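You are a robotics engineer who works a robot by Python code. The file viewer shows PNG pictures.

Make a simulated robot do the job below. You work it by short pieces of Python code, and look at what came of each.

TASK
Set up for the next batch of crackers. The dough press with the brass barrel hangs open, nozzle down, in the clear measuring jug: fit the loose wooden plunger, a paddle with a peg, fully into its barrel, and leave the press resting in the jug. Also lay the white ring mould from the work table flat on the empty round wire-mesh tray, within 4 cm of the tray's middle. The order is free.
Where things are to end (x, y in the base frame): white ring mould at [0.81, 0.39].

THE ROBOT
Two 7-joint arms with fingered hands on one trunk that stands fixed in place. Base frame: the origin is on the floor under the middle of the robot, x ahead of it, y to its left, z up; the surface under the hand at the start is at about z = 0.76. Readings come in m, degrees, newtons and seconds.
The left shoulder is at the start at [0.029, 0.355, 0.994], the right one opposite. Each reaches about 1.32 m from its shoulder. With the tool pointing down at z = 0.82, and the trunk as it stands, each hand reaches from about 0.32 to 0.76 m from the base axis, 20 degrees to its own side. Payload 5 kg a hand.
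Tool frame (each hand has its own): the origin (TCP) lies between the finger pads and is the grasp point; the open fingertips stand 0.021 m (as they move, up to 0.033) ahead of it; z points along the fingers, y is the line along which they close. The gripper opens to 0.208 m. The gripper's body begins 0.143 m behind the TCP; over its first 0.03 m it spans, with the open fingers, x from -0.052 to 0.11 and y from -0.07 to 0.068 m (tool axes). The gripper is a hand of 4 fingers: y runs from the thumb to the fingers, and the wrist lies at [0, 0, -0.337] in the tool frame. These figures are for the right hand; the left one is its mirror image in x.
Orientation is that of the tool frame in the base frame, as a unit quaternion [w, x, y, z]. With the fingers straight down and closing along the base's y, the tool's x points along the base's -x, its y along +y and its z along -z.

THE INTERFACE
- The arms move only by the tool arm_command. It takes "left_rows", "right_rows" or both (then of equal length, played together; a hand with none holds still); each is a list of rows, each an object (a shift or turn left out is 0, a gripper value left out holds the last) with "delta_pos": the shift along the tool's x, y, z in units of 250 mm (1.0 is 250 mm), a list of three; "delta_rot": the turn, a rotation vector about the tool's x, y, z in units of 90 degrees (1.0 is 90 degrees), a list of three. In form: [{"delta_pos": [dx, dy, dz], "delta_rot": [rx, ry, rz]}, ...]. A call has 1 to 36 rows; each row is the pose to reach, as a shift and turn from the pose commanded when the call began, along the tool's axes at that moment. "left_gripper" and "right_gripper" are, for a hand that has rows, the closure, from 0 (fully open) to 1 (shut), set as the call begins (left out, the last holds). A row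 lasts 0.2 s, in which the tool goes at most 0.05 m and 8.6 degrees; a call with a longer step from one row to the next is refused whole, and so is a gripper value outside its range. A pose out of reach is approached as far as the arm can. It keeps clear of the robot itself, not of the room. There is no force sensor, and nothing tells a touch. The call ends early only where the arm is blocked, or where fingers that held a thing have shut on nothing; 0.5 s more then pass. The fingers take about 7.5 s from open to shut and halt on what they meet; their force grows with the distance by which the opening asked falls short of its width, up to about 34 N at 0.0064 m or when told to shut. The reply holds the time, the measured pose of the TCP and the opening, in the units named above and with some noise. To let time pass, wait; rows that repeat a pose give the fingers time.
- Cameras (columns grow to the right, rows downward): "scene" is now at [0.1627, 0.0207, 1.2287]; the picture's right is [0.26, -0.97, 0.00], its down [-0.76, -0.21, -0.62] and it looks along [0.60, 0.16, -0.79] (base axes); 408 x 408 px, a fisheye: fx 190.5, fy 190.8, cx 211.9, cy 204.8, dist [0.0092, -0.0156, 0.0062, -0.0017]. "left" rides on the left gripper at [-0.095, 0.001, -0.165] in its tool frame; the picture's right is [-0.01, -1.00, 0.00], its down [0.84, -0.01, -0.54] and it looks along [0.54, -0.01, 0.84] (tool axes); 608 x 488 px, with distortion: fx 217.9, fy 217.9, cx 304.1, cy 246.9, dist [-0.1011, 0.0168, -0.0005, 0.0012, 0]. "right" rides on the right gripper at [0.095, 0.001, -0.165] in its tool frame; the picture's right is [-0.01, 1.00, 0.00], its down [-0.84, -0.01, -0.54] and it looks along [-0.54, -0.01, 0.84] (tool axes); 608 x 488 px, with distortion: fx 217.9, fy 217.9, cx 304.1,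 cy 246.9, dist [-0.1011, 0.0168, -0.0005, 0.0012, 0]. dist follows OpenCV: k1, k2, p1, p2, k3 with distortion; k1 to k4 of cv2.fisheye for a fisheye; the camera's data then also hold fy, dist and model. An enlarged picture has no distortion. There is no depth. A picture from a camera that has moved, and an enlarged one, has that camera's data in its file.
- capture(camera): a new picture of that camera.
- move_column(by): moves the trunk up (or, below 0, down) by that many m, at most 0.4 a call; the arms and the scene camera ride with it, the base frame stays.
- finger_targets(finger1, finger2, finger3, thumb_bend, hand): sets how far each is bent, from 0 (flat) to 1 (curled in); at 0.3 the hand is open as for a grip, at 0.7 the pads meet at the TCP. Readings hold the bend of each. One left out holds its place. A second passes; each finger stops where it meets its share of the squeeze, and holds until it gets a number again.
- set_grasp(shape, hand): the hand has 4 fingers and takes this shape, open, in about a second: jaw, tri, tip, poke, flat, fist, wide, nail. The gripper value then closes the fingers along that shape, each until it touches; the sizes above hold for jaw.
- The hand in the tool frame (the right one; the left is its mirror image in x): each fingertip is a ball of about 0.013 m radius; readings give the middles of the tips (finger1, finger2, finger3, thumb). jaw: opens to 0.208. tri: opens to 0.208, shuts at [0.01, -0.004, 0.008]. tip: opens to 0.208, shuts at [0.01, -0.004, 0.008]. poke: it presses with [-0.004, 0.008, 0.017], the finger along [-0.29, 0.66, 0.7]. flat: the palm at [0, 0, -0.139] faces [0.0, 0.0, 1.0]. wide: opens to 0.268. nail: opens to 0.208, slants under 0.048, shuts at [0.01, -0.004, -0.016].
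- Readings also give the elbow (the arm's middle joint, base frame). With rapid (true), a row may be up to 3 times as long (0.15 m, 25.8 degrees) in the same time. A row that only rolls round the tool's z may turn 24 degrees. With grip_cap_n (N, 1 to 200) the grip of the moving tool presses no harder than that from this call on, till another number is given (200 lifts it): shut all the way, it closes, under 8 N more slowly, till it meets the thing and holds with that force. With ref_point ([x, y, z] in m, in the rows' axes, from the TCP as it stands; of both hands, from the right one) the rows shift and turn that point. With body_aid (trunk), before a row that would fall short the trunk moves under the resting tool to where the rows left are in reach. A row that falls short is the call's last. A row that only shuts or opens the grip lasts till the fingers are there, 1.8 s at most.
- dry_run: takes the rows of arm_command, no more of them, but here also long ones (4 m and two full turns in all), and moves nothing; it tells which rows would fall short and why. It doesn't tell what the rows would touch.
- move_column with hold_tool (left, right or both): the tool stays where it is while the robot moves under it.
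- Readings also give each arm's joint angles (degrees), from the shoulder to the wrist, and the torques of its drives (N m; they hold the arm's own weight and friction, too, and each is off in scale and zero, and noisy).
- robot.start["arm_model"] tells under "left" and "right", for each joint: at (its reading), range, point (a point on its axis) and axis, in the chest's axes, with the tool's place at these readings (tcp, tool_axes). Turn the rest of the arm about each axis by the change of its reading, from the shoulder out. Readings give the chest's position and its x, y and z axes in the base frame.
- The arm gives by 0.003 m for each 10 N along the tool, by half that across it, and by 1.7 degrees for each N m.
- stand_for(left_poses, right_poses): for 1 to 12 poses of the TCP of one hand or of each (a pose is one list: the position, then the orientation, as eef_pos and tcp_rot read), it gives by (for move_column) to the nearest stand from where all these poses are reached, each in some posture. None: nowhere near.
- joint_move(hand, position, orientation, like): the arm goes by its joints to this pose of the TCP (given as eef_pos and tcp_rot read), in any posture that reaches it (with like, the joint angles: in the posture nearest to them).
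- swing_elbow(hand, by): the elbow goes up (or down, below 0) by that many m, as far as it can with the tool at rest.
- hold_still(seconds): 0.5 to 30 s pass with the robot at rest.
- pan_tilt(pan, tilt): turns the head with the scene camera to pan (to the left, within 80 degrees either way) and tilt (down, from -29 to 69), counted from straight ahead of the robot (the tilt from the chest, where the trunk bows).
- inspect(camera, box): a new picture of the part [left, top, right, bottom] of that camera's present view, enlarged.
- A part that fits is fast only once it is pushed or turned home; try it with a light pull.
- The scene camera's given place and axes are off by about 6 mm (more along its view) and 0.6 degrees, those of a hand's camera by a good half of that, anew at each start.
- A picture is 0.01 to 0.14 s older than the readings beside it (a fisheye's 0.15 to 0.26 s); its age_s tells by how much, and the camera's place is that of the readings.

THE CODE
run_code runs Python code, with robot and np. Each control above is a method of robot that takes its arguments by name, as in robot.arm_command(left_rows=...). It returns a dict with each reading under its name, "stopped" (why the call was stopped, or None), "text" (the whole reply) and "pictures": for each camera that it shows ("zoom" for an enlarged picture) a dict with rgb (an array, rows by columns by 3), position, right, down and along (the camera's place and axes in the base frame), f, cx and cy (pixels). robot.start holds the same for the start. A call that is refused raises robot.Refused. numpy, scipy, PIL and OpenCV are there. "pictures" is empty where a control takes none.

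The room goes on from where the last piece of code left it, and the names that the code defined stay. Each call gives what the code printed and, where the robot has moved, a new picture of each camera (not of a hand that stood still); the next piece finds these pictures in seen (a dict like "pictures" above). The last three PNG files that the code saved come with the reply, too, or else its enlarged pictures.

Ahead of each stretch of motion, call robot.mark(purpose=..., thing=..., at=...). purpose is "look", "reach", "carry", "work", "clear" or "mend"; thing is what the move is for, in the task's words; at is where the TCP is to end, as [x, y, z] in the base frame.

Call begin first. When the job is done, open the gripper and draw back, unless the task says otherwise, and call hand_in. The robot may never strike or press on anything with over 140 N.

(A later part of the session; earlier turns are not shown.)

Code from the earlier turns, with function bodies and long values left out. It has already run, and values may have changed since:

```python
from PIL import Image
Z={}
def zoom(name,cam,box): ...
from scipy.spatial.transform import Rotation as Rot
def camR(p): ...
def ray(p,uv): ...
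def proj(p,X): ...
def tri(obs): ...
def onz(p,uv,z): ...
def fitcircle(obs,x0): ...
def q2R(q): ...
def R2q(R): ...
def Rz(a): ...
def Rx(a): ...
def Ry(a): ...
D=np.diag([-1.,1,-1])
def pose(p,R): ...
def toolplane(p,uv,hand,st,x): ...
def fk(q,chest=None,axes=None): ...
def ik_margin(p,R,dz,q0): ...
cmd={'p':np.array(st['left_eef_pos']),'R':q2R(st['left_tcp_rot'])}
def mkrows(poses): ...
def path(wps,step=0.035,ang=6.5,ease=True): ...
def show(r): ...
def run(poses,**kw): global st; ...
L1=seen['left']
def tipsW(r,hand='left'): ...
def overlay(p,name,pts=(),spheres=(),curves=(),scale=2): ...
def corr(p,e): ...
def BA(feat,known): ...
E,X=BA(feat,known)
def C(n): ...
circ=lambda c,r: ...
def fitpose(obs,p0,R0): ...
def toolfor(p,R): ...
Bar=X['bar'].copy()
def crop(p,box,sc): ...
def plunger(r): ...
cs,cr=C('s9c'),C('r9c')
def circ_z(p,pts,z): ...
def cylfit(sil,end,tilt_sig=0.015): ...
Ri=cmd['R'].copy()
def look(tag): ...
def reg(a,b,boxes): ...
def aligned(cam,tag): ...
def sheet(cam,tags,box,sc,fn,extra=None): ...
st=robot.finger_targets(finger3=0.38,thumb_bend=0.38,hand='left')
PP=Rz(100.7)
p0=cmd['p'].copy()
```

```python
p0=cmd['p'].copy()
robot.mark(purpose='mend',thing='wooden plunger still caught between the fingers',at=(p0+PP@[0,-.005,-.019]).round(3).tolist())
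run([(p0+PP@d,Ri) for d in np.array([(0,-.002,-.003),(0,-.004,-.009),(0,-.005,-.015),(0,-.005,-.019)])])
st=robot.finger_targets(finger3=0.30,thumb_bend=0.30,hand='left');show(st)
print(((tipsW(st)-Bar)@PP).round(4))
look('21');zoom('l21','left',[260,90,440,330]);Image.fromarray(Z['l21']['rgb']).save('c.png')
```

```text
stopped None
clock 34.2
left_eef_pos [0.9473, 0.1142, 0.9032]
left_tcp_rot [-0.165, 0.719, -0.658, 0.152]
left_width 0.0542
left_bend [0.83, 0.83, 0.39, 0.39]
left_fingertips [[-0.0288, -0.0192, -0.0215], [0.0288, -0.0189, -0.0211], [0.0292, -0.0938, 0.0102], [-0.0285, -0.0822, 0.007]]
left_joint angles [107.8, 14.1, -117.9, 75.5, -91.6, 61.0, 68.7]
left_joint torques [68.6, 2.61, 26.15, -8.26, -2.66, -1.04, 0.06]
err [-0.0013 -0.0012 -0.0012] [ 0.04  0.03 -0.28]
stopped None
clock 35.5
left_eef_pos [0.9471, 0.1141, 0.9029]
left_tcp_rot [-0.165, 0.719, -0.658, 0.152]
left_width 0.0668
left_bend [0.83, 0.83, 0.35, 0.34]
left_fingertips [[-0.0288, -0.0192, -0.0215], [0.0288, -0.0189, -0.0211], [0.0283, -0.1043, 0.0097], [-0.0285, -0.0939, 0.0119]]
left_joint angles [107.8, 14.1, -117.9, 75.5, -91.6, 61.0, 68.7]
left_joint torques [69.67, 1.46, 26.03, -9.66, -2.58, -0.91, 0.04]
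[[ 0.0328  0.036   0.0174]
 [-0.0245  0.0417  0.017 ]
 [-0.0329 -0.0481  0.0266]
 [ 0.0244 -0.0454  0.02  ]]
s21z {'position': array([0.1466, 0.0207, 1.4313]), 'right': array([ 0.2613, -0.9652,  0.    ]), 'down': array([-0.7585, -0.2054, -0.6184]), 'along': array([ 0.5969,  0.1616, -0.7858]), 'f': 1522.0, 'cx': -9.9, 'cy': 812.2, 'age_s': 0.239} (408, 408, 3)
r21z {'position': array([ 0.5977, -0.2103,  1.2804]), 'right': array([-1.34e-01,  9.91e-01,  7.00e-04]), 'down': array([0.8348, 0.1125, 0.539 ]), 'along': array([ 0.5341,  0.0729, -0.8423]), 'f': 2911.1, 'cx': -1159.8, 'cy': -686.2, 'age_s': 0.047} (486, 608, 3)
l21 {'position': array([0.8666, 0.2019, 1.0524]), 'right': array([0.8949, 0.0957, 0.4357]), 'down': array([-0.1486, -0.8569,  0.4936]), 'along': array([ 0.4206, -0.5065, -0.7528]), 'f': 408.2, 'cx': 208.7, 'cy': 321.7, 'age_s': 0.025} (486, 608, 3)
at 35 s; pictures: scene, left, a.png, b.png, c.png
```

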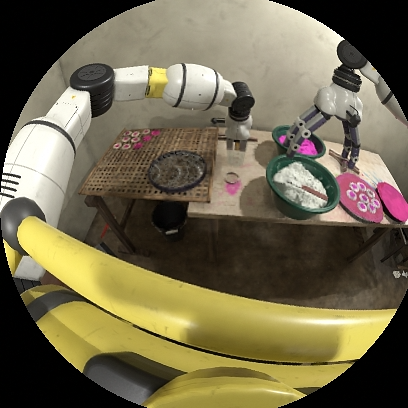

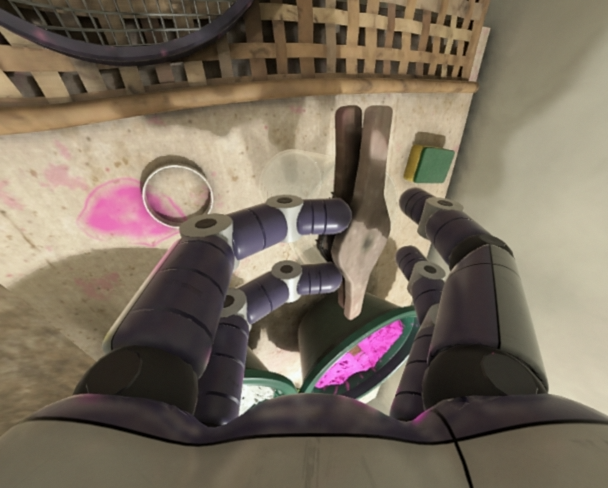

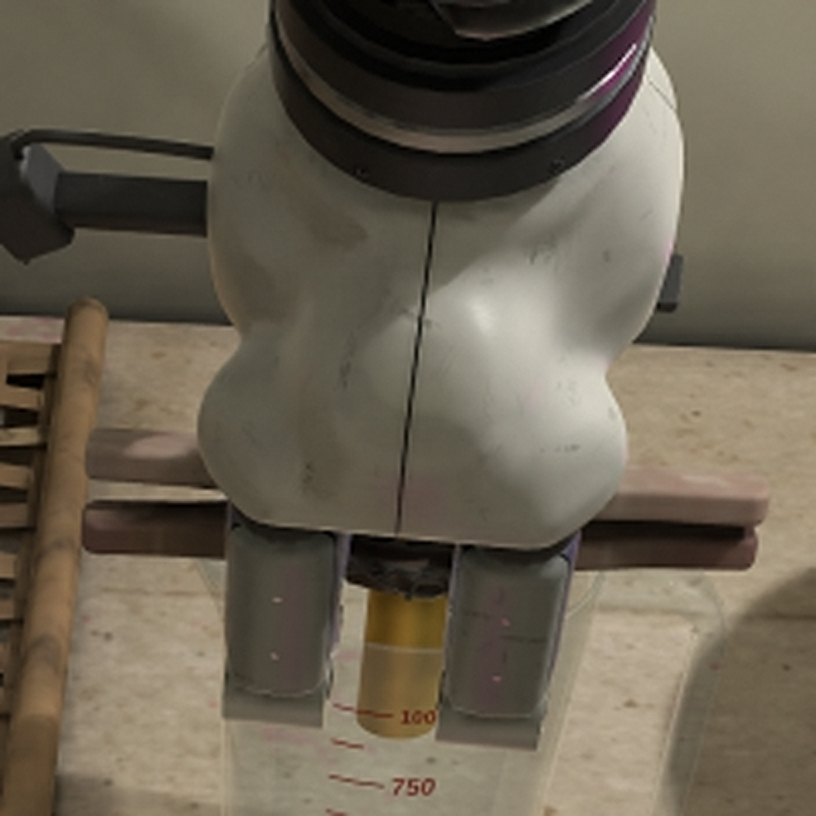

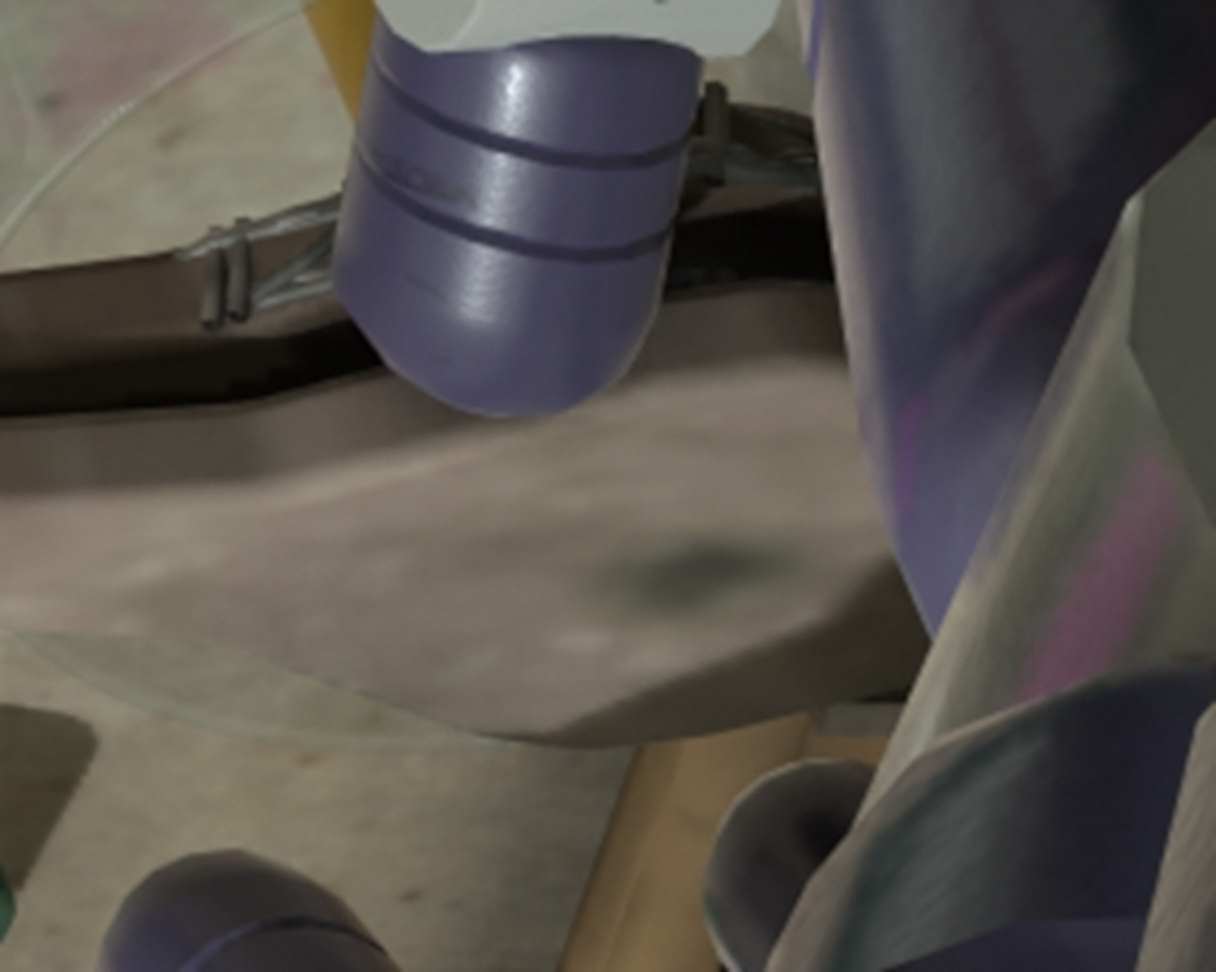

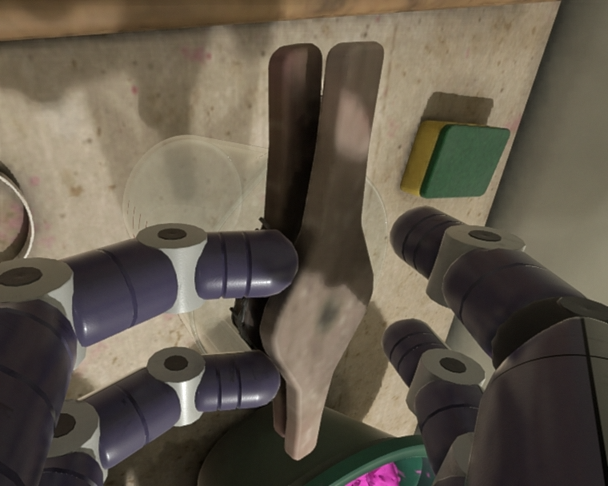

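```python
print(robot.dry_run(left_rows=[{'delta_pos':[0,0,0]}])['text'])
p0=cmd['p'].copy()
robot.mark(purpose='clear',thing='wooden plunger',at=(p0+PP@[0,.014,0]).round(3).tolist())
run([(p0+PP@d,Ri) for d in np.array([(0,.002,0),(0,.006,-.0005),(0,.010,-.001),(0,.014,-.001)])])
print(((tipsW(st)-Bar)@PP).round(4))
look('22');zoom('l22','left',[260,90,440,330]);Image.fromarray(Z['l22']['rgb']).save('c.png')
```

```text
every row is in reach
left fingertips at the last pose, as now bent (base frame): [[0.953, 0.144, 0.931], [0.958, 0.086, 0.931], [1.048, 0.094, 0.941], [1.034, 0.151, 0.934]]
stopped None
clock 36.8
left_eef_pos [0.9345, 0.1112, 0.9036]
left_tcp_rot [-0.165, 0.719, -0.657, 0.153]
left_width 0.0817
left_bend [0.83, 0.83, 0.31, 0.32]
left_fingertips [[-0.0282, -0.0198, -0.0212], [0.0288, -0.0189, -0.0211], [0.0284, -0.1145, 0.0092], [-0.0282, -0.1123, 0.0105]]
left_joint angles [108.5, 14.6, -118.2, 78.2, -92.4, 61.0, 70.9]
left_joint torques [67.72, 0.08, 26.58, -8.16, -2.32, -0.67, -0.11]
err [-0.0004 -0.0016  0.0002] [-0.06 -0.07 -0.22]
[[ 0.0317  0.0484  0.018 ]
 [-0.025   0.0547  0.0177]
 [-0.0342 -0.0441  0.0324]
 [ 0.0223 -0.0482  0.0301]]
s22z {'position': array([0.1464, 0.0207, 1.4313]), 'right': array([ 2.614e-01, -9.652e-01,  1.000e-04]), 'down': array([-0.7584, -0.2054, -0.6185]), 'along': array([ 0.597 ,  0.1616, -0.7858]), 'f': 1522.0, 'cx': -9.9, 'cy': 812.2, 'age_s': 0.239} (408, 408, 3)
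r22z {'position': array([ 0.5975, -0.2103,  1.2805]), 'right': array([-1.34e-01,  9.91e-01,  9.00e-04]), 'down': array([0.8348, 0.1123, 0.539 ]), 'along': array([ 0.534 ,  0.0731, -0.8423]), 'f': 2911.1, 'cx': -1159.8, 'cy': -686.2, 'age_s': 0.046} (486, 608, 3)
l22 {'position': array([0.8518, 0.2006, 1.0513]), 'right': array([0.8932, 0.0963, 0.4391]), 'down': array([-0.1499, -0.8571,  0.4929]), 'along': array([ 0.4239, -0.5061, -0.7511]), 'f': 408.2, 'cx': 208.7, 'cy': 321.7, 'age_s': 0.024} (486, 608, 3)
at 37 s; pictures: scene, left, a.png, b.png, c.png
```

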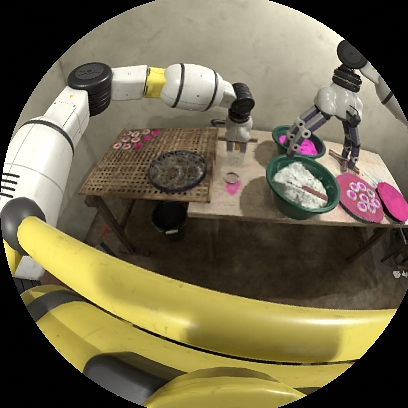

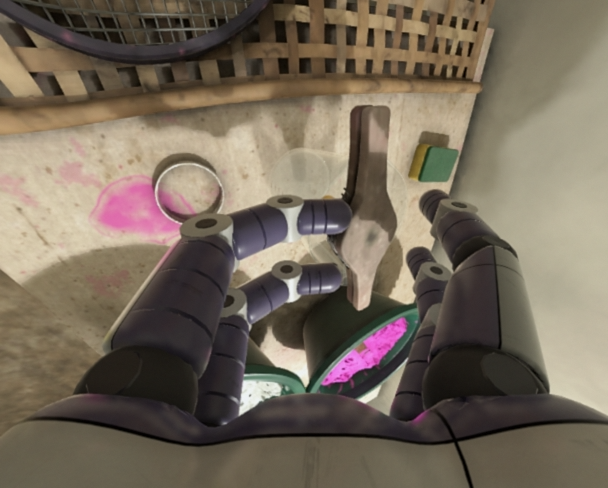

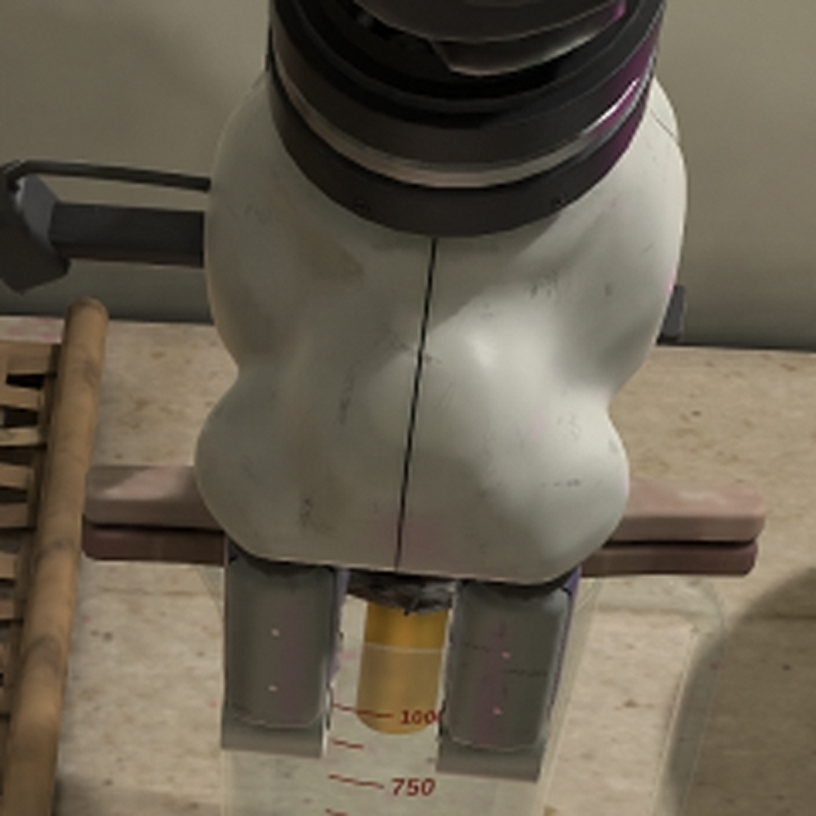

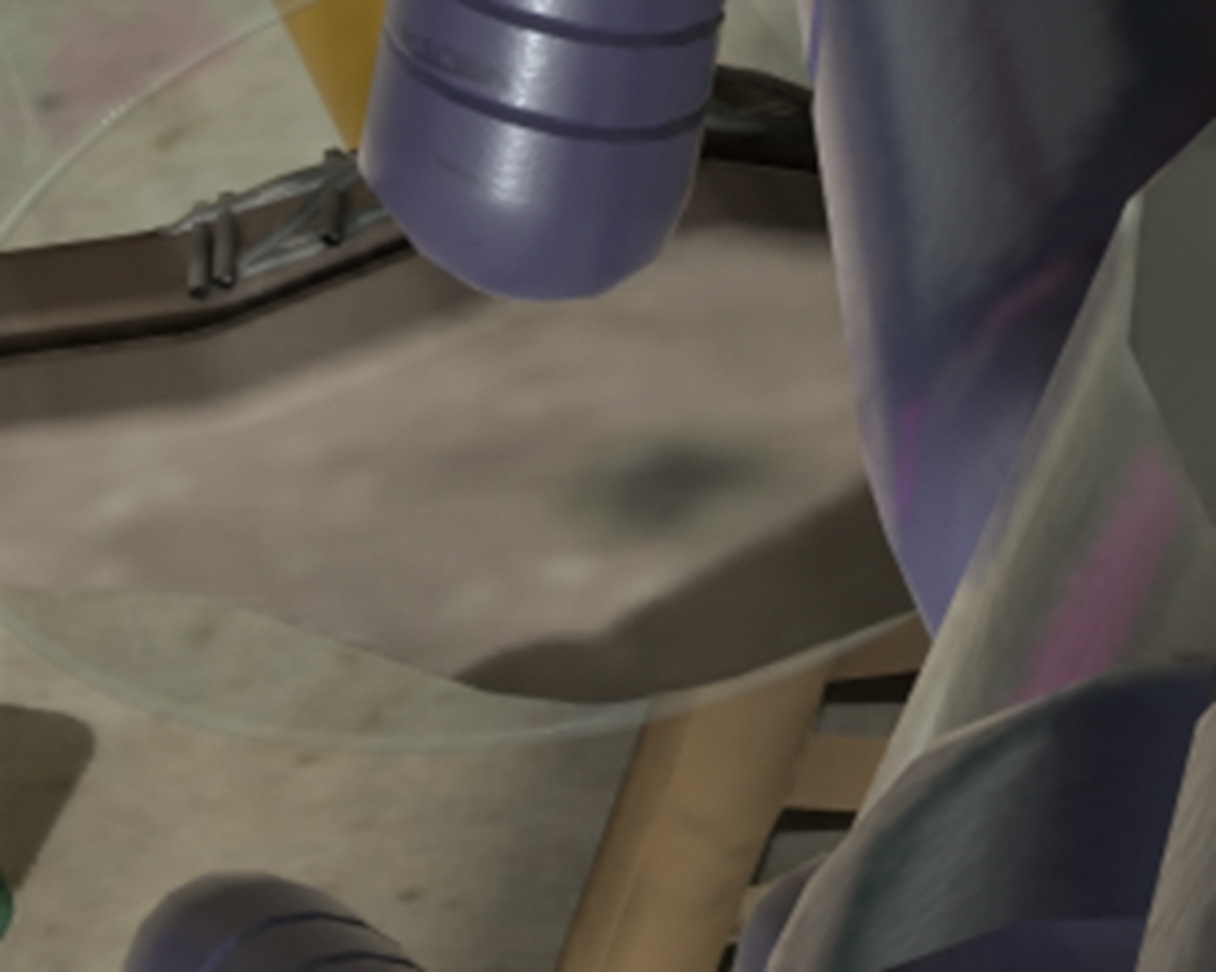

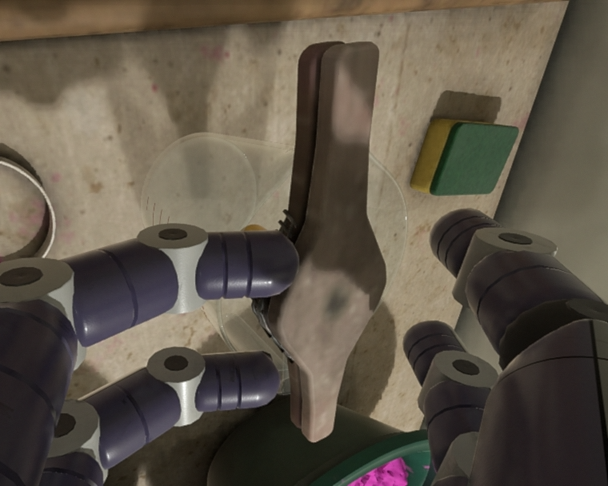

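```python
print('centre',tri([(C('l22'),(334,302)),(C('r22'),(675,478))]))
print('pl left end',tri([(C('l22'),(359,42)),(C('s22'),(88,480))]))
zoom('r22b','right',[376,298,406,322]);zoom('l22b','left',[335,95,415,175]);zoom('l22c','left',[310,180,410,300])
```

```text
centre (array([0.9869, 0.1151, 0.9241]), [0.0009, 0.0009])
pl left end (array([0.97  , 0.2149, 0.9192]), [0.0004, 0.0004])
r22b {'position': array([ 0.5975, -0.2103,  1.2805]), 'right': array([-1.34e-01,  9.91e-01,  9.00e-04]), 'down': array([0.8348, 0.1123, 0.539 ]), 'along': array([ 0.534 ,  0.0731, -0.8423]), 'f': 2911.1, 'cx': -887.1, 'cy': -622.8, 'age_s': 0.046} (486, 608, 3)
l22b {'position': array([0.8518, 0.2006, 1.0513]), 'right': array([0.8932, 0.0963, 0.4391]), 'down': array([-0.1499, -0.8571,  0.4929]), 'along': array([ 0.4239, -0.5061, -0.7511]), 'f': 1165.7, 'cx': -99.0, 'cy': 875.8, 'age_s': 0.024} (486, 608, 3)
l22c {'position': array([0.8518, 0.2006, 1.0513]), 'right': array([0.8932, 0.0963, 0.4391]), 'down': array([-0.1499, -0.8571,  0.4929]), 'along': array([ 0.4239, -0.5061, -0.7511]), 'f': 856.2, 'cx': 77.4, 'cy': 271.3, 'age_s': 0.024} (486, 608, 3)
at 37 s; pictures: 149_zoom.png, 150_zoom.png, 151_zoom.png
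```

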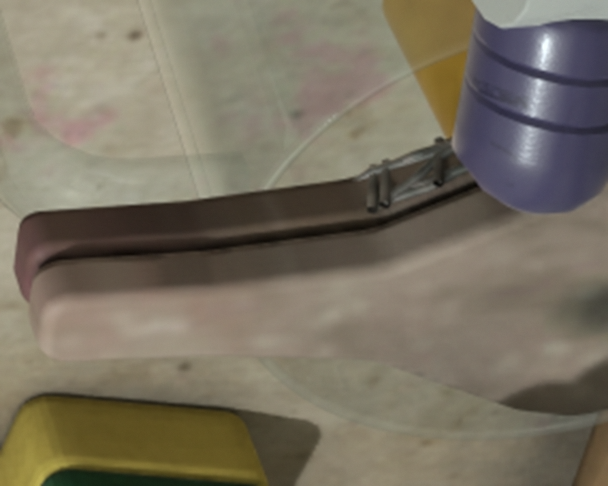

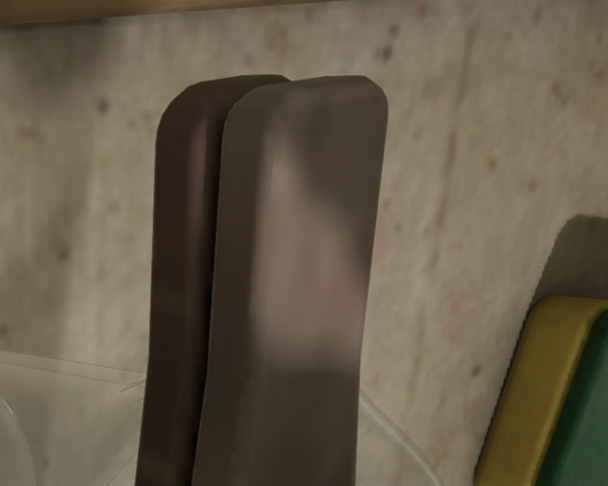

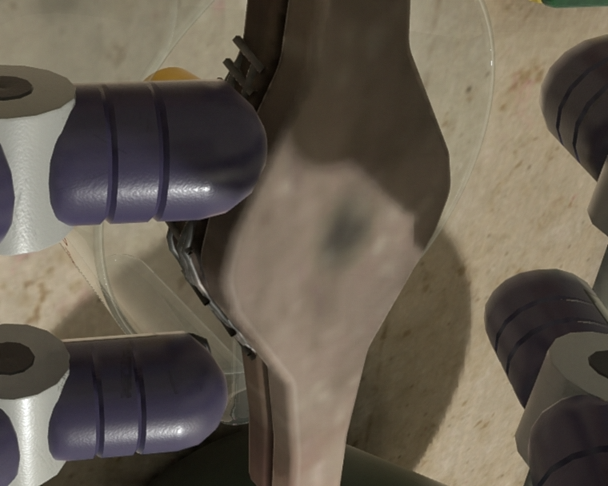

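```python
p0=cmd['p'].copy()
robot.mark(purpose='work',thing='press the wooden plunger home',at=(p0+PP@[.004,.0535,-.013]).round(3).tolist())
run([(p0+PP@d,Ri) for d in np.array([(0,.005,0),(.001,.017,.002),(.002,.032,.003),(.003,.045,.002),(.004,.052,-.001),(.004,.0535,-.005),(.004,.0535,-.009),(.004,.0535,-.013)])])
print(((tipsW(st)-Bar)@PP).round(4))
look('23');zoom('l23','left',[260,90,470,330]);Image.fromarray(Z['l23']['rgb']).save('c.png')
print('rack edge',[onz(corr(L1,E['l']),q,0.785) for q in [(167,5),(183,100),(206,190)]])
print('ring',circ_z(C('l3_ring'),[(292,65),(157,235),(458,280),(322,443),(200,108),(400,118),(200,378),(420,395)],0.7703))
```

```text
stopped None
clock 38.9
left_eef_pos [0.8792, 0.1059, 0.8928]
left_tcp_rot [-0.168, 0.718, -0.657, 0.156]
left_width 0.0946
left_bend [0.83, 0.83, 0.29, 0.3]
left_fingertips [[-0.0282, -0.0198, -0.0212], [0.0288, -0.0189, -0.0211], [0.0293, -0.1188, 0.007], [-0.0293, -0.1261, 0.0054]]
left_joint angles [110.6, 16.5, -119.7, 88.0, -95.9, 60.5, 79.4]
left_joint torques [62.14, 0.76, 25.4, -6.29, -2.03, -0.02, 0.02]
err [-0.0024 -0.0009  0.0024] [-0.02 -0.56 -0.29]
[[ 0.0367  0.1039  0.0073]
 [-0.0199  0.1103  0.007 ]
 [-0.0304  0.0089  0.0265]
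 [ 0.0273 -0.0027  0.031 ]]
s23z {'position': array([0.1464, 0.0206, 1.4313]), 'right': array([ 0.2614, -0.9652,  0.    ]), 'down': array([-0.7584, -0.2053, -0.6186]), 'along': array([ 0.5971,  0.1617, -0.7857]), 'f': 1522.0, 'cx': -9.9, 'cy': 812.2, 'age_s': 0.241} (408, 408, 3)
r23z {'position': array([ 0.5975, -0.2103,  1.2805]), 'right': array([-1.341e-01,  9.910e-01,  8.000e-04]), 'down': array([0.8346, 0.1125, 0.5392]), 'along': array([ 0.5343,  0.073 , -0.8421]), 'f': 2911.1, 'cx': -1159.8, 'cy': -686.2, 'age_s': 0.049} (486, 608, 3)
l23 {'position': array([0.7993, 0.1942, 1.039 ]), 'right': array([0.8899, 0.0946, 0.4463]), 'down': array([-0.1557, -0.8566,  0.492 ]), 'along': array([ 0.4289, -0.5073, -0.7475]), 'f': 400.8, 'cx': 177.2, 'cy': 321.5, 'age_s': 0.026} (486, 608, 3)
rack edge [array([0.8884, 0.21  , 0.785 ]), array([0.8169, 0.1991, 0.785 ]), array([0.7258, 0.178 , 0.785 ])]
ring [0.84271568 0.11030926 0.03878954]
at 39 s; pictures: scene, left, a.png, b.png, c.png
```

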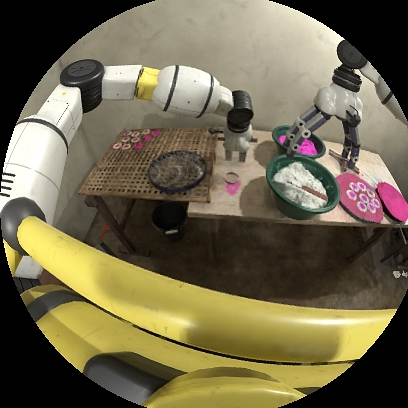

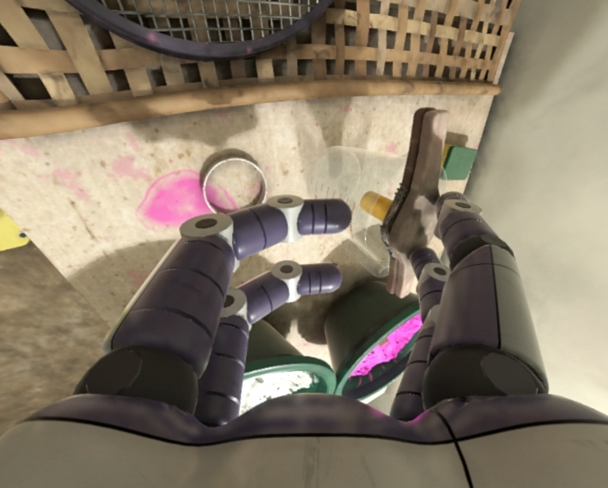

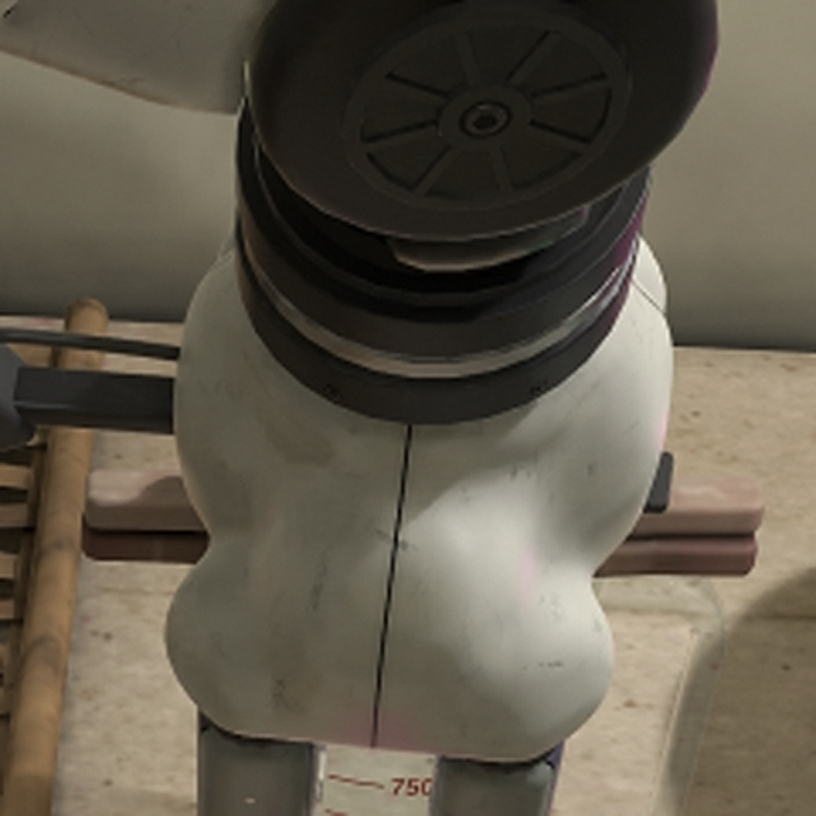

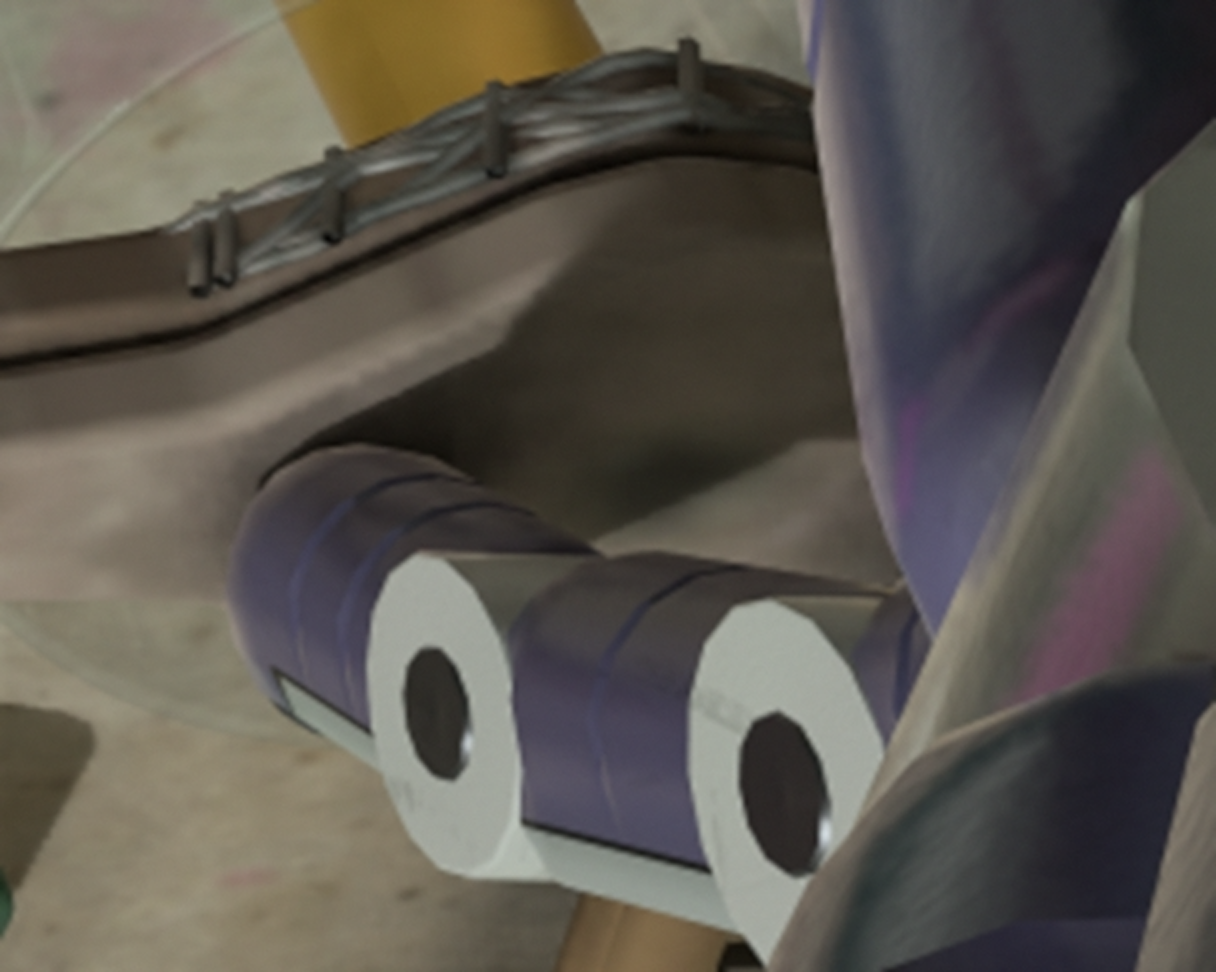

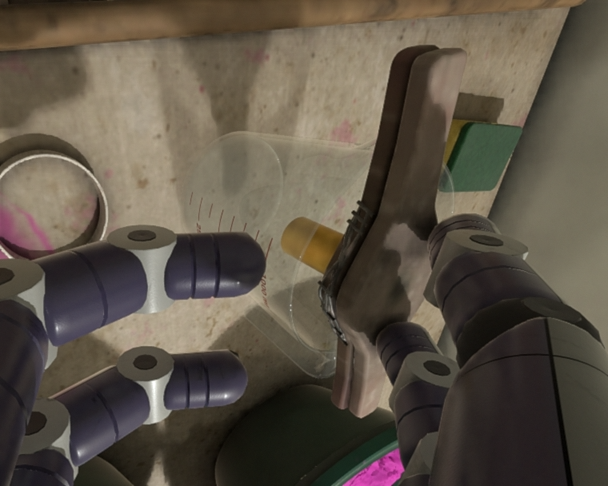

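```python
Ring=np.array([0.8433,0.1106])
p0=cmd['p'].copy()
yaw0=95.3
def RR_(yaw,t): return Rz(yaw)@Rx(-t)@D
print(np.degrees(Rot.from_matrix(RR_(yaw0,26)@Ri.T).magnitude()))
Rr=RR_(176,0)
ps=path([(p0+[-.003,0,.03],Ri),([.852,.108,.955],RR_(115,18)),([.843,.110,.945],RR_(150,6)),([.843,.1106,.89],RR_(172,1)),([*Ring,.84],Rr)],step=0.025,ang=6.3)
print(len(ps))
for p,R in ps:
    tp=p+np.array([[.029,-.12,.012],[-.029,-.12,.012]])@R.T
    print(p.round(3),tp.round(3).tolist())
print(robot.dry_run(left_rows=mkrows(ps))['text'])
```

```text
0.13442343319158892
21
[0.881 0.107 0.903] [[0.996, 0.089, 0.945], [0.991, 0.146, 0.944]]
[0.879 0.107 0.916] [[0.995, 0.089, 0.958], [0.989, 0.146, 0.958]]
[0.877 0.107 0.926] [[0.993, 0.093, 0.966], [0.986, 0.151, 0.966]]
[0.871 0.107 0.937] [[0.989, 0.102, 0.973], [0.978, 0.159, 0.973]]
[0.863 0.107 0.946] [[0.983, 0.112, 0.979], [0.967, 0.168, 0.979]]
[0.856 0.108 0.953] [[0.975, 0.123, 0.982], [0.955, 0.177, 0.982]]
[0.852 0.108 0.955] [[0.97, 0.134, 0.98], [0.945, 0.186, 0.98]]
[0.849 0.108 0.955] [[0.966, 0.146, 0.976], [0.935, 0.195, 0.976]]
[0.847 0.109 0.954] [[0.96, 0.158, 0.971], [0.925, 0.204, 0.971]]
[0.845 0.109 0.952] [[0.953, 0.169, 0.966], [0.914, 0.212, 0.965]]
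[0.844 0.109 0.95 ] [[0.946, 0.18, 0.96], [0.902, 0.219, 0.959]]
[0.843 0.11  0.948] [[0.938, 0.19, 0.953], [0.891, 0.224, 0.953]]
[0.843 0.11  0.945] [[0.929, 0.199, 0.946], [0.879, 0.229, 0.946]]
[0.843 0.11  0.939] [[0.92, 0.207, 0.937], [0.867, 0.232, 0.937]]
[0.843 0.11  0.926] [[0.911, 0.214, 0.922], [0.856, 0.234, 0.922]]
[0.843 0.111 0.911] [[0.901, 0.22, 0.904], [0.845, 0.234, 0.904]]
[0.843 0.111 0.896] [[0.892, 0.224, 0.887], [0.835, 0.234, 0.887]]
[0.843 0.111 0.881] [[0.887, 0.226, 0.871], [0.829, 0.233, 0.871]]
[0.843 0.111 0.866] [[0.884, 0.227, 0.855], [0.827, 0.233, 0.855]]
[0.843 0.111 0.852] [[0.882, 0.228, 0.841], [0.825, 0.233, 0.841]]
[0.843 0.111 0.84 ] [[0.881, 0.228, 0.828], [0.823, 0.232, 0.828]]
every row is in reach
left fingertips at the last pose, as now bent (base frame): [[0.815, 0.131, 0.861], [0.872, 0.126, 0.861], [0.879, 0.226, 0.832], [0.822, 0.237, 0.834]]
at 39 s; pictures: scene
```

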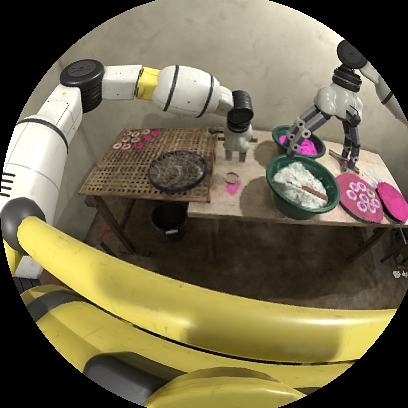

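```python
robot.mark(purpose='reach',thing='white ring mould',at=[0.843,0.111,0.782])
run(ps,left_gripper=0.605);st6=st
print(tipsW(st).round(4))
zoom('l24','left',[200,110,410,280]);zoom('s24','scene',[205,140,265,200]);zoom('r24','right',[375,285,445,355])
```

```text
stopped None
clock 43.6
left_eef_pos [0.8419, 0.1092, 0.8415]
left_tcp_rot [0.001, 0.999, -0.037, -0.001]
left_width 0.0824
left_bend [0.54, 0.55, 0.54, 0.54]
left_fingertips [[-0.0286, 0.0531, 0.0077], [0.0294, 0.0532, 0.0073], [0.0295, -0.0536, 0.008], [-0.029, -0.0545, 0.0073]]
left_joint angles [103.4, 12.0, -117.0, 67.0, -67.6, 73.8, 134.5]
left_joint torques [69.63, 0.12, 25.88, -6.49, -0.47, -0.02, 0.04]
err [-0.0014 -0.0014  0.0015] [-0.11  0.12 -0.24]
[[0.8094 0.0583 0.834 ]
 [0.8673 0.054  0.8343]
 [0.8753 0.1605 0.8333]
 [0.817  0.1657 0.8341]]
l24 {'position': array([0.7479, 0.1142, 1.0066]), 'right': array([ 0.0568,  0.9984, -0.0021]), 'down': array([ 0.8428, -0.0468,  0.5362]), 'along': array([ 0.5352, -0.0323, -0.8441]), 'f': 588.4, 'cx': 302.2, 'cy': 394.5, 'age_s': 0.024} (486, 608, 3)
s24 {'position': array([0.1463, 0.0207, 1.4322]), 'right': array([ 2.613e-01, -9.652e-01,  1.000e-04]), 'down': array([-0.7584, -0.2054, -0.6186]), 'along': array([ 0.5971,  0.1616, -0.7857]), 'f': 1210.4, 'cx': 46.5, 'cy': 438.6, 'age_s': 0.238} (408, 408, 3)
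r24 {'position': array([ 0.5974, -0.2103,  1.2807]), 'right': array([-1.341e-01,  9.910e-01,  7.000e-04]), 'down': array([0.8347, 0.1125, 0.5391]), 'along': array([ 0.5342,  0.073 , -0.8422]), 'f': 1372.5, 'cx': -396.4, 'cy': -243.3, 'age_s': 0.046} (486, 608, 3)
at 44 s; pictures: scene, left, 160_zoom.png, 161_zoom.png, 162_zoom.png
```

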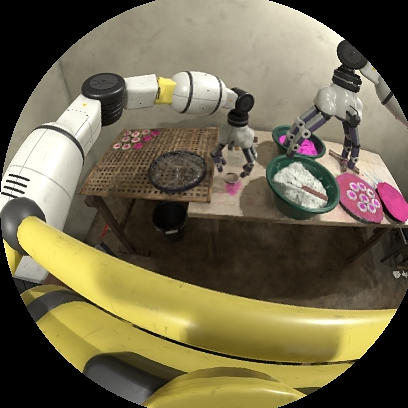

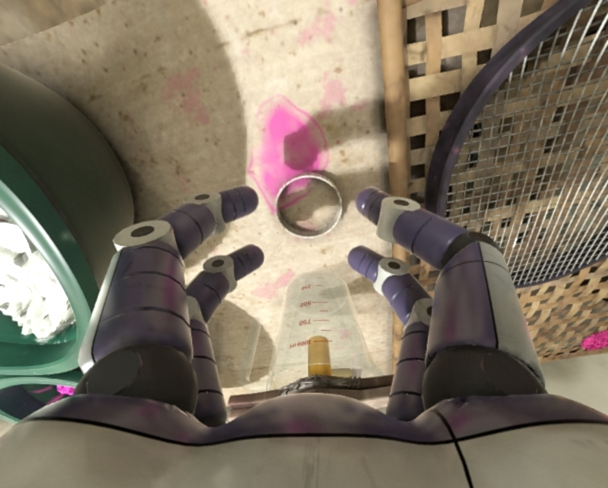

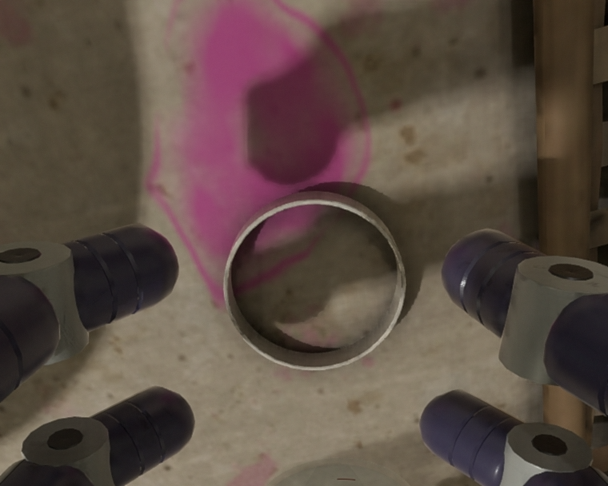

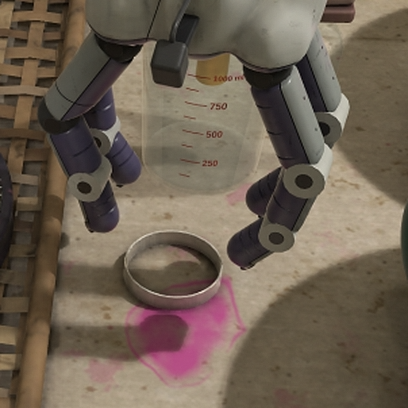

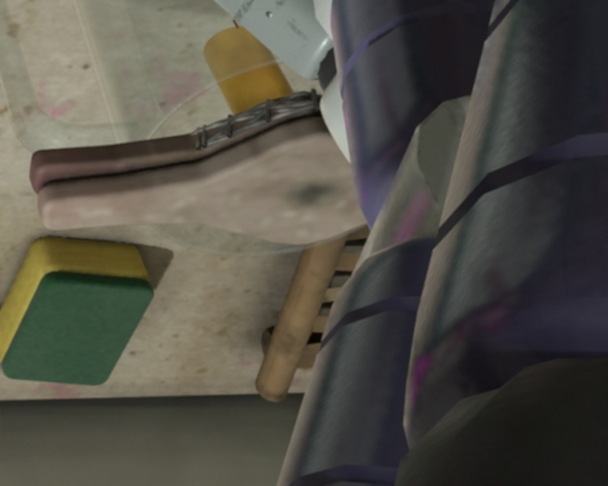

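```python
o24=[(315,191),(223,283),(406,283),(315,371),(250,217),(380,217),(249,344),(381,344)]
o3=[(292,65),(157,235),(458,280),(322,443),(200,108),(400,118),(200,378),(420,395)]
os_=[(173,230),(123,261),(222,265),(172,297)]
print(fitcircle([(C('l24'),o24),(C('l3_ring'),o3)],[.84,.11,.77,.039]))
print(fitcircle([(C('l24'),o24),(C('l3_ring'),o3),(C('s24'),os_),(C('s_ring'),[(190,130),(118,172),(269,180),(195,217)])],[.84,.11,.77,.039]))
print(circ_z(C('l24'),o24,.7703))
tp=onz(C('s24'),(172,297),.7703)
for z in [.754,.756,.758]: print(z,proj(C('s24'),[tp[0],tp[1],z]))
print('stain tip',tri([(C('l24'),(148,186)),(C('s_ring'),(303,266)),(C('l3_pad'),(171,146))]))
zoom('s24b','scene',[218,160,252,194]);zoom('l24b','left',[400,30,608,300])
overlay(C('s24b'),'a.png',spheres=[(x,.013) for x in tipsW(st6)],curves=[circ([*Ring,.7703],.0388),circ([*Ring,.756],.0388)])
Image.fromarray(Z['l24b']['rgb']).save('b.png')
```

```text
(array([0.8416, 0.1122, 0.7794, 0.0376]), np.float64(0.0009))
(array([0.8434, 0.1113, 0.7712, 0.0387]), np.float64(0.0027))
[0.84530574 0.11218878 0.03923058]
0.754 [[170.31692602 311.96398219]]
0.756 [[170.51960583 310.15015221]]
0.758 [[170.72296473 308.330245  ]]
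stain tip (array([0.8009, 0.046 , 0.7572]), [0.0022, 0.0007, 0.0018])
s24b {'position': array([0.1463, 0.0207, 1.4322]), 'right': array([ 2.613e-01, -9.652e-01,  1.000e-04]), 'down': array([-0.7584, -0.2054, -0.6186]), 'along': array([ 0.5971,  0.1616, -0.7857]), 'f': 1522.0, 'cx': 13.6, 'cy': 431.8, 'age_s': 0.238} (408, 408, 3)
l24b {'position': array([0.7479, 0.1142, 1.0066]), 'right': array([ 0.0568,  0.9984, -0.0021]), 'down': array([ 0.8428, -0.0468,  0.5362]), 'along': array([ 0.5352, -0.0323, -0.8441]), 'f': 335.8, 'cx': 46.9, 'cy': 389.7, 'age_s': 0.024} (486, 608, 3)
at 44 s; pictures: a.png, b.png
```

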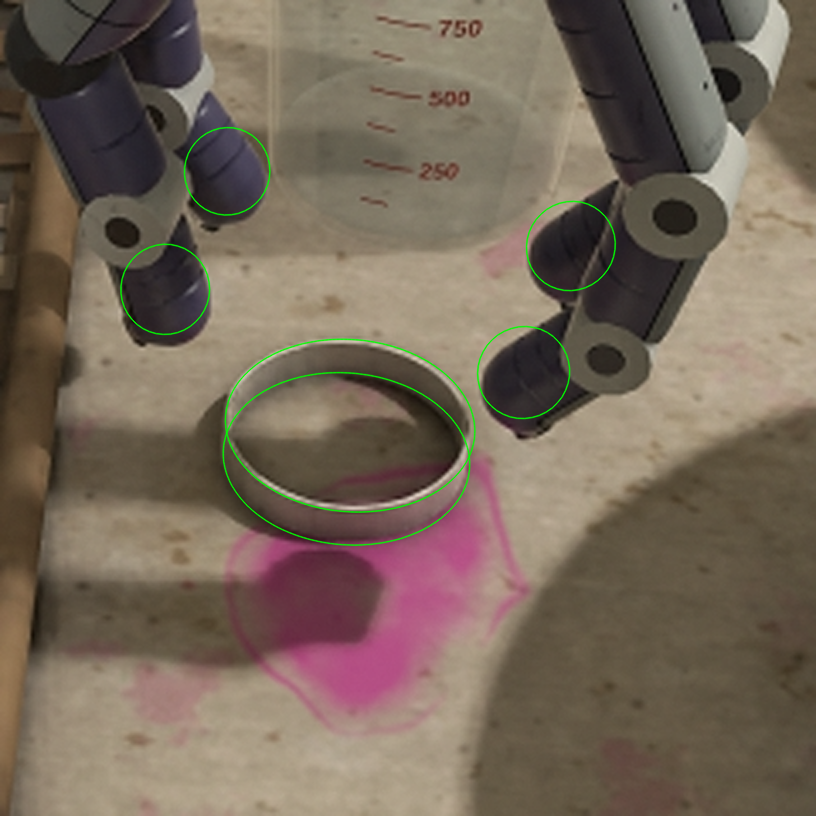

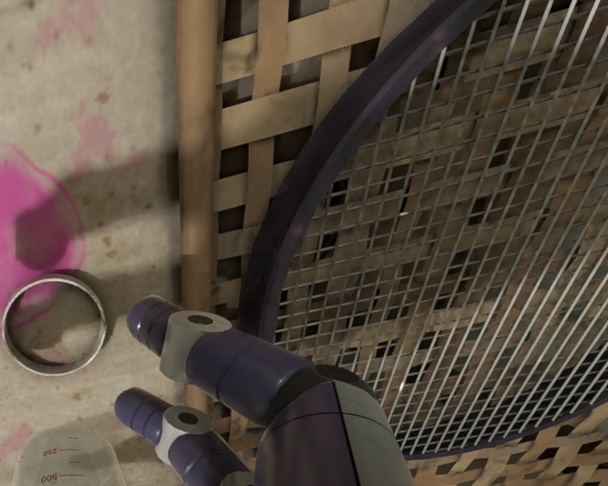

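```python
Ring=np.array([0.8446,0.1116])
ps=[(np.array([0.8452,0.1126,z]),Rr) for z in [.832,.818,.804,.793,.787,.7835]]
run(ps);print(tipsW(st).round(4))
zoom('l25','left',[220,160,390,296]);zoom('s25','scene',[216,163,250,197]);zoom('r25','right',[380,205,435,260])
```

```text
stopped None
clock 45.1
left_eef_pos [0.8432, 0.111, 0.784]
left_tcp_rot [0.001, 0.999, -0.037, -0.001]
left_width 0.0824
left_bend [0.54, 0.55, 0.54, 0.54]
left_fingertips [[-0.0286, 0.0531, 0.0077], [0.0294, 0.0532, 0.0073], [0.0295, -0.0536, 0.008], [-0.029, -0.0545, 0.0073]]
left_joint angles [100.4, 11.2, -119.2, 66.0, -68.5, 70.3, 134.2]
left_joint torques [68.97, -0.31, 24.37, -5.78, -0.33, -0.12, 0.06]
err [-0.002  -0.0016  0.0005] [-0.11  0.12 -0.24]
[[0.8107 0.0601 0.7765]
 [0.8686 0.0558 0.7768]
 [0.8766 0.1623 0.7758]
 [0.8183 0.1675 0.7766]]
l25 {'position': array([0.7489, 0.1171, 0.9503]), 'right': array([5.770e-02, 9.984e-01, 4.000e-04]), 'down': array([ 0.8429, -0.049 ,  0.5358]), 'along': array([ 0.5349, -0.0305, -0.8444]), 'f': 754.8, 'cx': 301.3, 'cy': 311.5, 'age_s': 0.053} (486, 608, 3)
s25 {'position': array([0.1465, 0.0207, 1.4311]), 'right': array([ 0.2614, -0.9652,  0.    ]), 'down': array([-0.7585, -0.2054, -0.6185]), 'along': array([ 0.597 ,  0.1616, -0.7858]), 'f': 1522.0, 'cx': 30.9, 'cy': 406.8, 'age_s': 0.234} (408, 408, 3)
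r25 {'position': array([ 0.5976, -0.2102,  1.2805]), 'right': array([-1.341e-01,  9.910e-01,  6.000e-04]), 'down': array([0.8347, 0.1125, 0.5391]), 'along': array([ 0.5342,  0.0729, -0.8422]), 'f': 1856.1, 'cx': -602.4, 'cy': 370.4, 'age_s': 0.042} (486, 608, 3)
at 45 s; pictures: scene, left, 167_zoom.png, 168_zoom.png, 169_zoom.png
```

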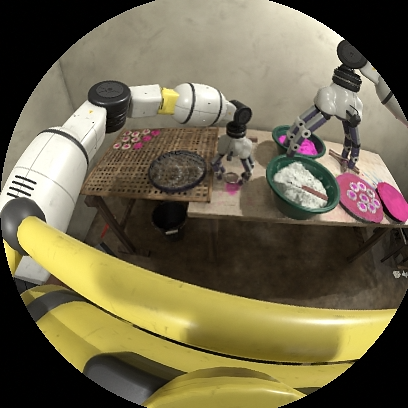

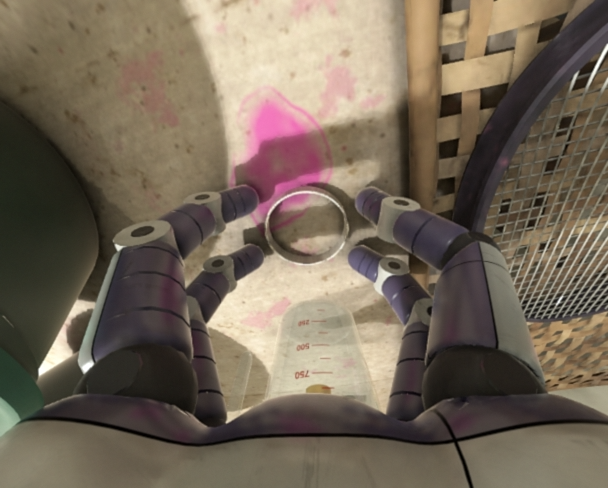

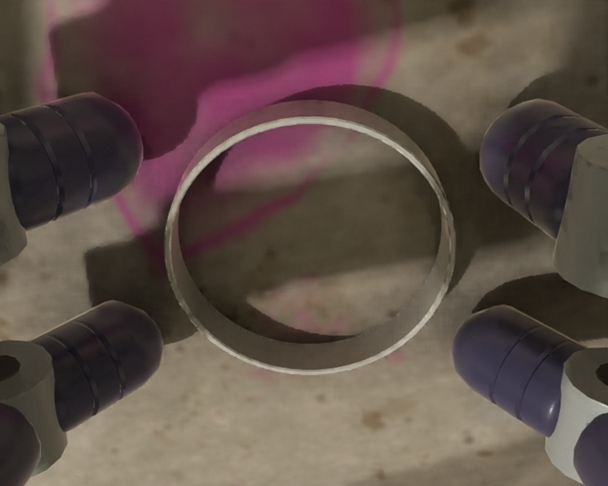

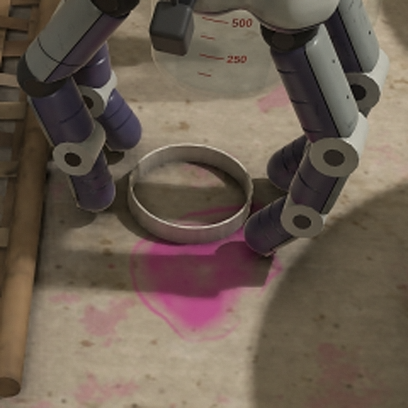

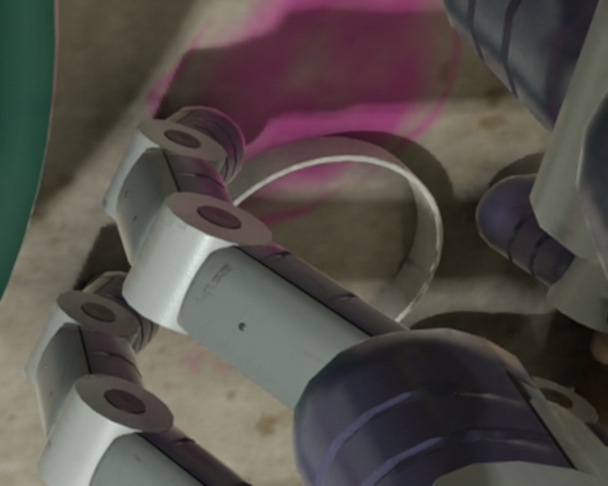

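```python
o25=[(310,116),(166,245),(455,243),(310,375),(207,153),(412,154),(207,336),(413,336)]
s25=[(190,143),(127,183),(253,188),(188,229)]
print(fitcircle([(C('l25'),o25),(C('s25'),s25)],[.84,.11,.77,.039]))
print(fitcircle([(C('l25'),o25),(C('l24'),o24)],[.84,.11,.77,.039]))
for a,b in [((92,143),(267,232)),((115,345),(289,171)),((502,350),(120,129)),((531,149),(94,190))]:
    print(tri([(C('l25'),a),(C('s25'),b)]))
```

```text
(array([0.8494, 0.1125, 0.7644, 0.0395]), np.float64(0.0005))
(array([0.8448, 0.1123, 0.7725, 0.0383]), np.float64(0.0015))
(array([0.8123, 0.0599, 0.7713]), [0.0019, 0.0019])
(array([0.8725, 0.0547, 0.7689]), [0.0006, 0.0006])
(array([0.8738, 0.164 , 0.7776]), [0.0002, 0.0002])
(array([0.8171, 0.1667, 0.7756]), [0.0006, 0.0006])
at 45 s; pictures: none, as the robot has not moved
```

```python
run([(np.array([0.8462,0.1128,.781]),Rr),(np.array([0.8467,0.113,.7795]),Rr)],grip_cap_n=8);print(tipsW(st).round(4))
zoom('l26','left',[220,160,390,296]);zoom('s26','scene',[216,163,250,197])
```

```text
stopped None
clock 45.6
left_eef_pos [0.8444, 0.1107, 0.7841]
left_tcp_rot [0.001, 0.999, -0.037, -0.001]
left_width 0.0825
left_bend [0.54, 0.55, 0.54, 0.54]
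left_fingertips [[-0.0286, 0.0531, 0.0077], [0.0294, 0.0532, 0.0073], [0.0295, -0.0536, 0.008], [-0.029, -0.0545, 0.0073]]
left_joint angles [100.2, 11.2, -119.2, 65.8, -68.6, 70.3, 134.1]
left_joint torques [64.76, -0.98, 21.76, -6.89, -1.13, -0.85, 0.07]
err [-0.0023 -0.0023  0.0046] [-0.11  0.12 -0.24]
[[0.8119 0.0598 0.7766]
 [0.8698 0.0555 0.7769]
 [0.8778 0.162  0.7759]
 [0.8195 0.1672 0.7767]]
l26 {'position': array([0.7506, 0.1165, 0.9481]), 'right': array([0.0565, 0.9984, 0.0016]), 'down': array([ 0.8415, -0.0485,  0.5381]), 'along': array([ 0.5373, -0.0291, -0.8429]), 'f': 754.8, 'cx': 301.3, 'cy': 311.5, 'age_s': 0.036} (486, 608, 3)
s26 {'position': array([0.1459, 0.0206, 1.4313]), 'right': array([ 2.614e-01, -9.652e-01,  1.000e-04]), 'down': array([-0.7582, -0.2054, -0.6188]), 'along': array([ 0.5973,  0.1617, -0.7855]), 'f': 1522.0, 'cx': 30.9, 'cy': 406.8, 'age_s': 0.251} (408, 408, 3)
at 46 s; pictures: scene, 172_zoom.png, 173_zoom.png
```

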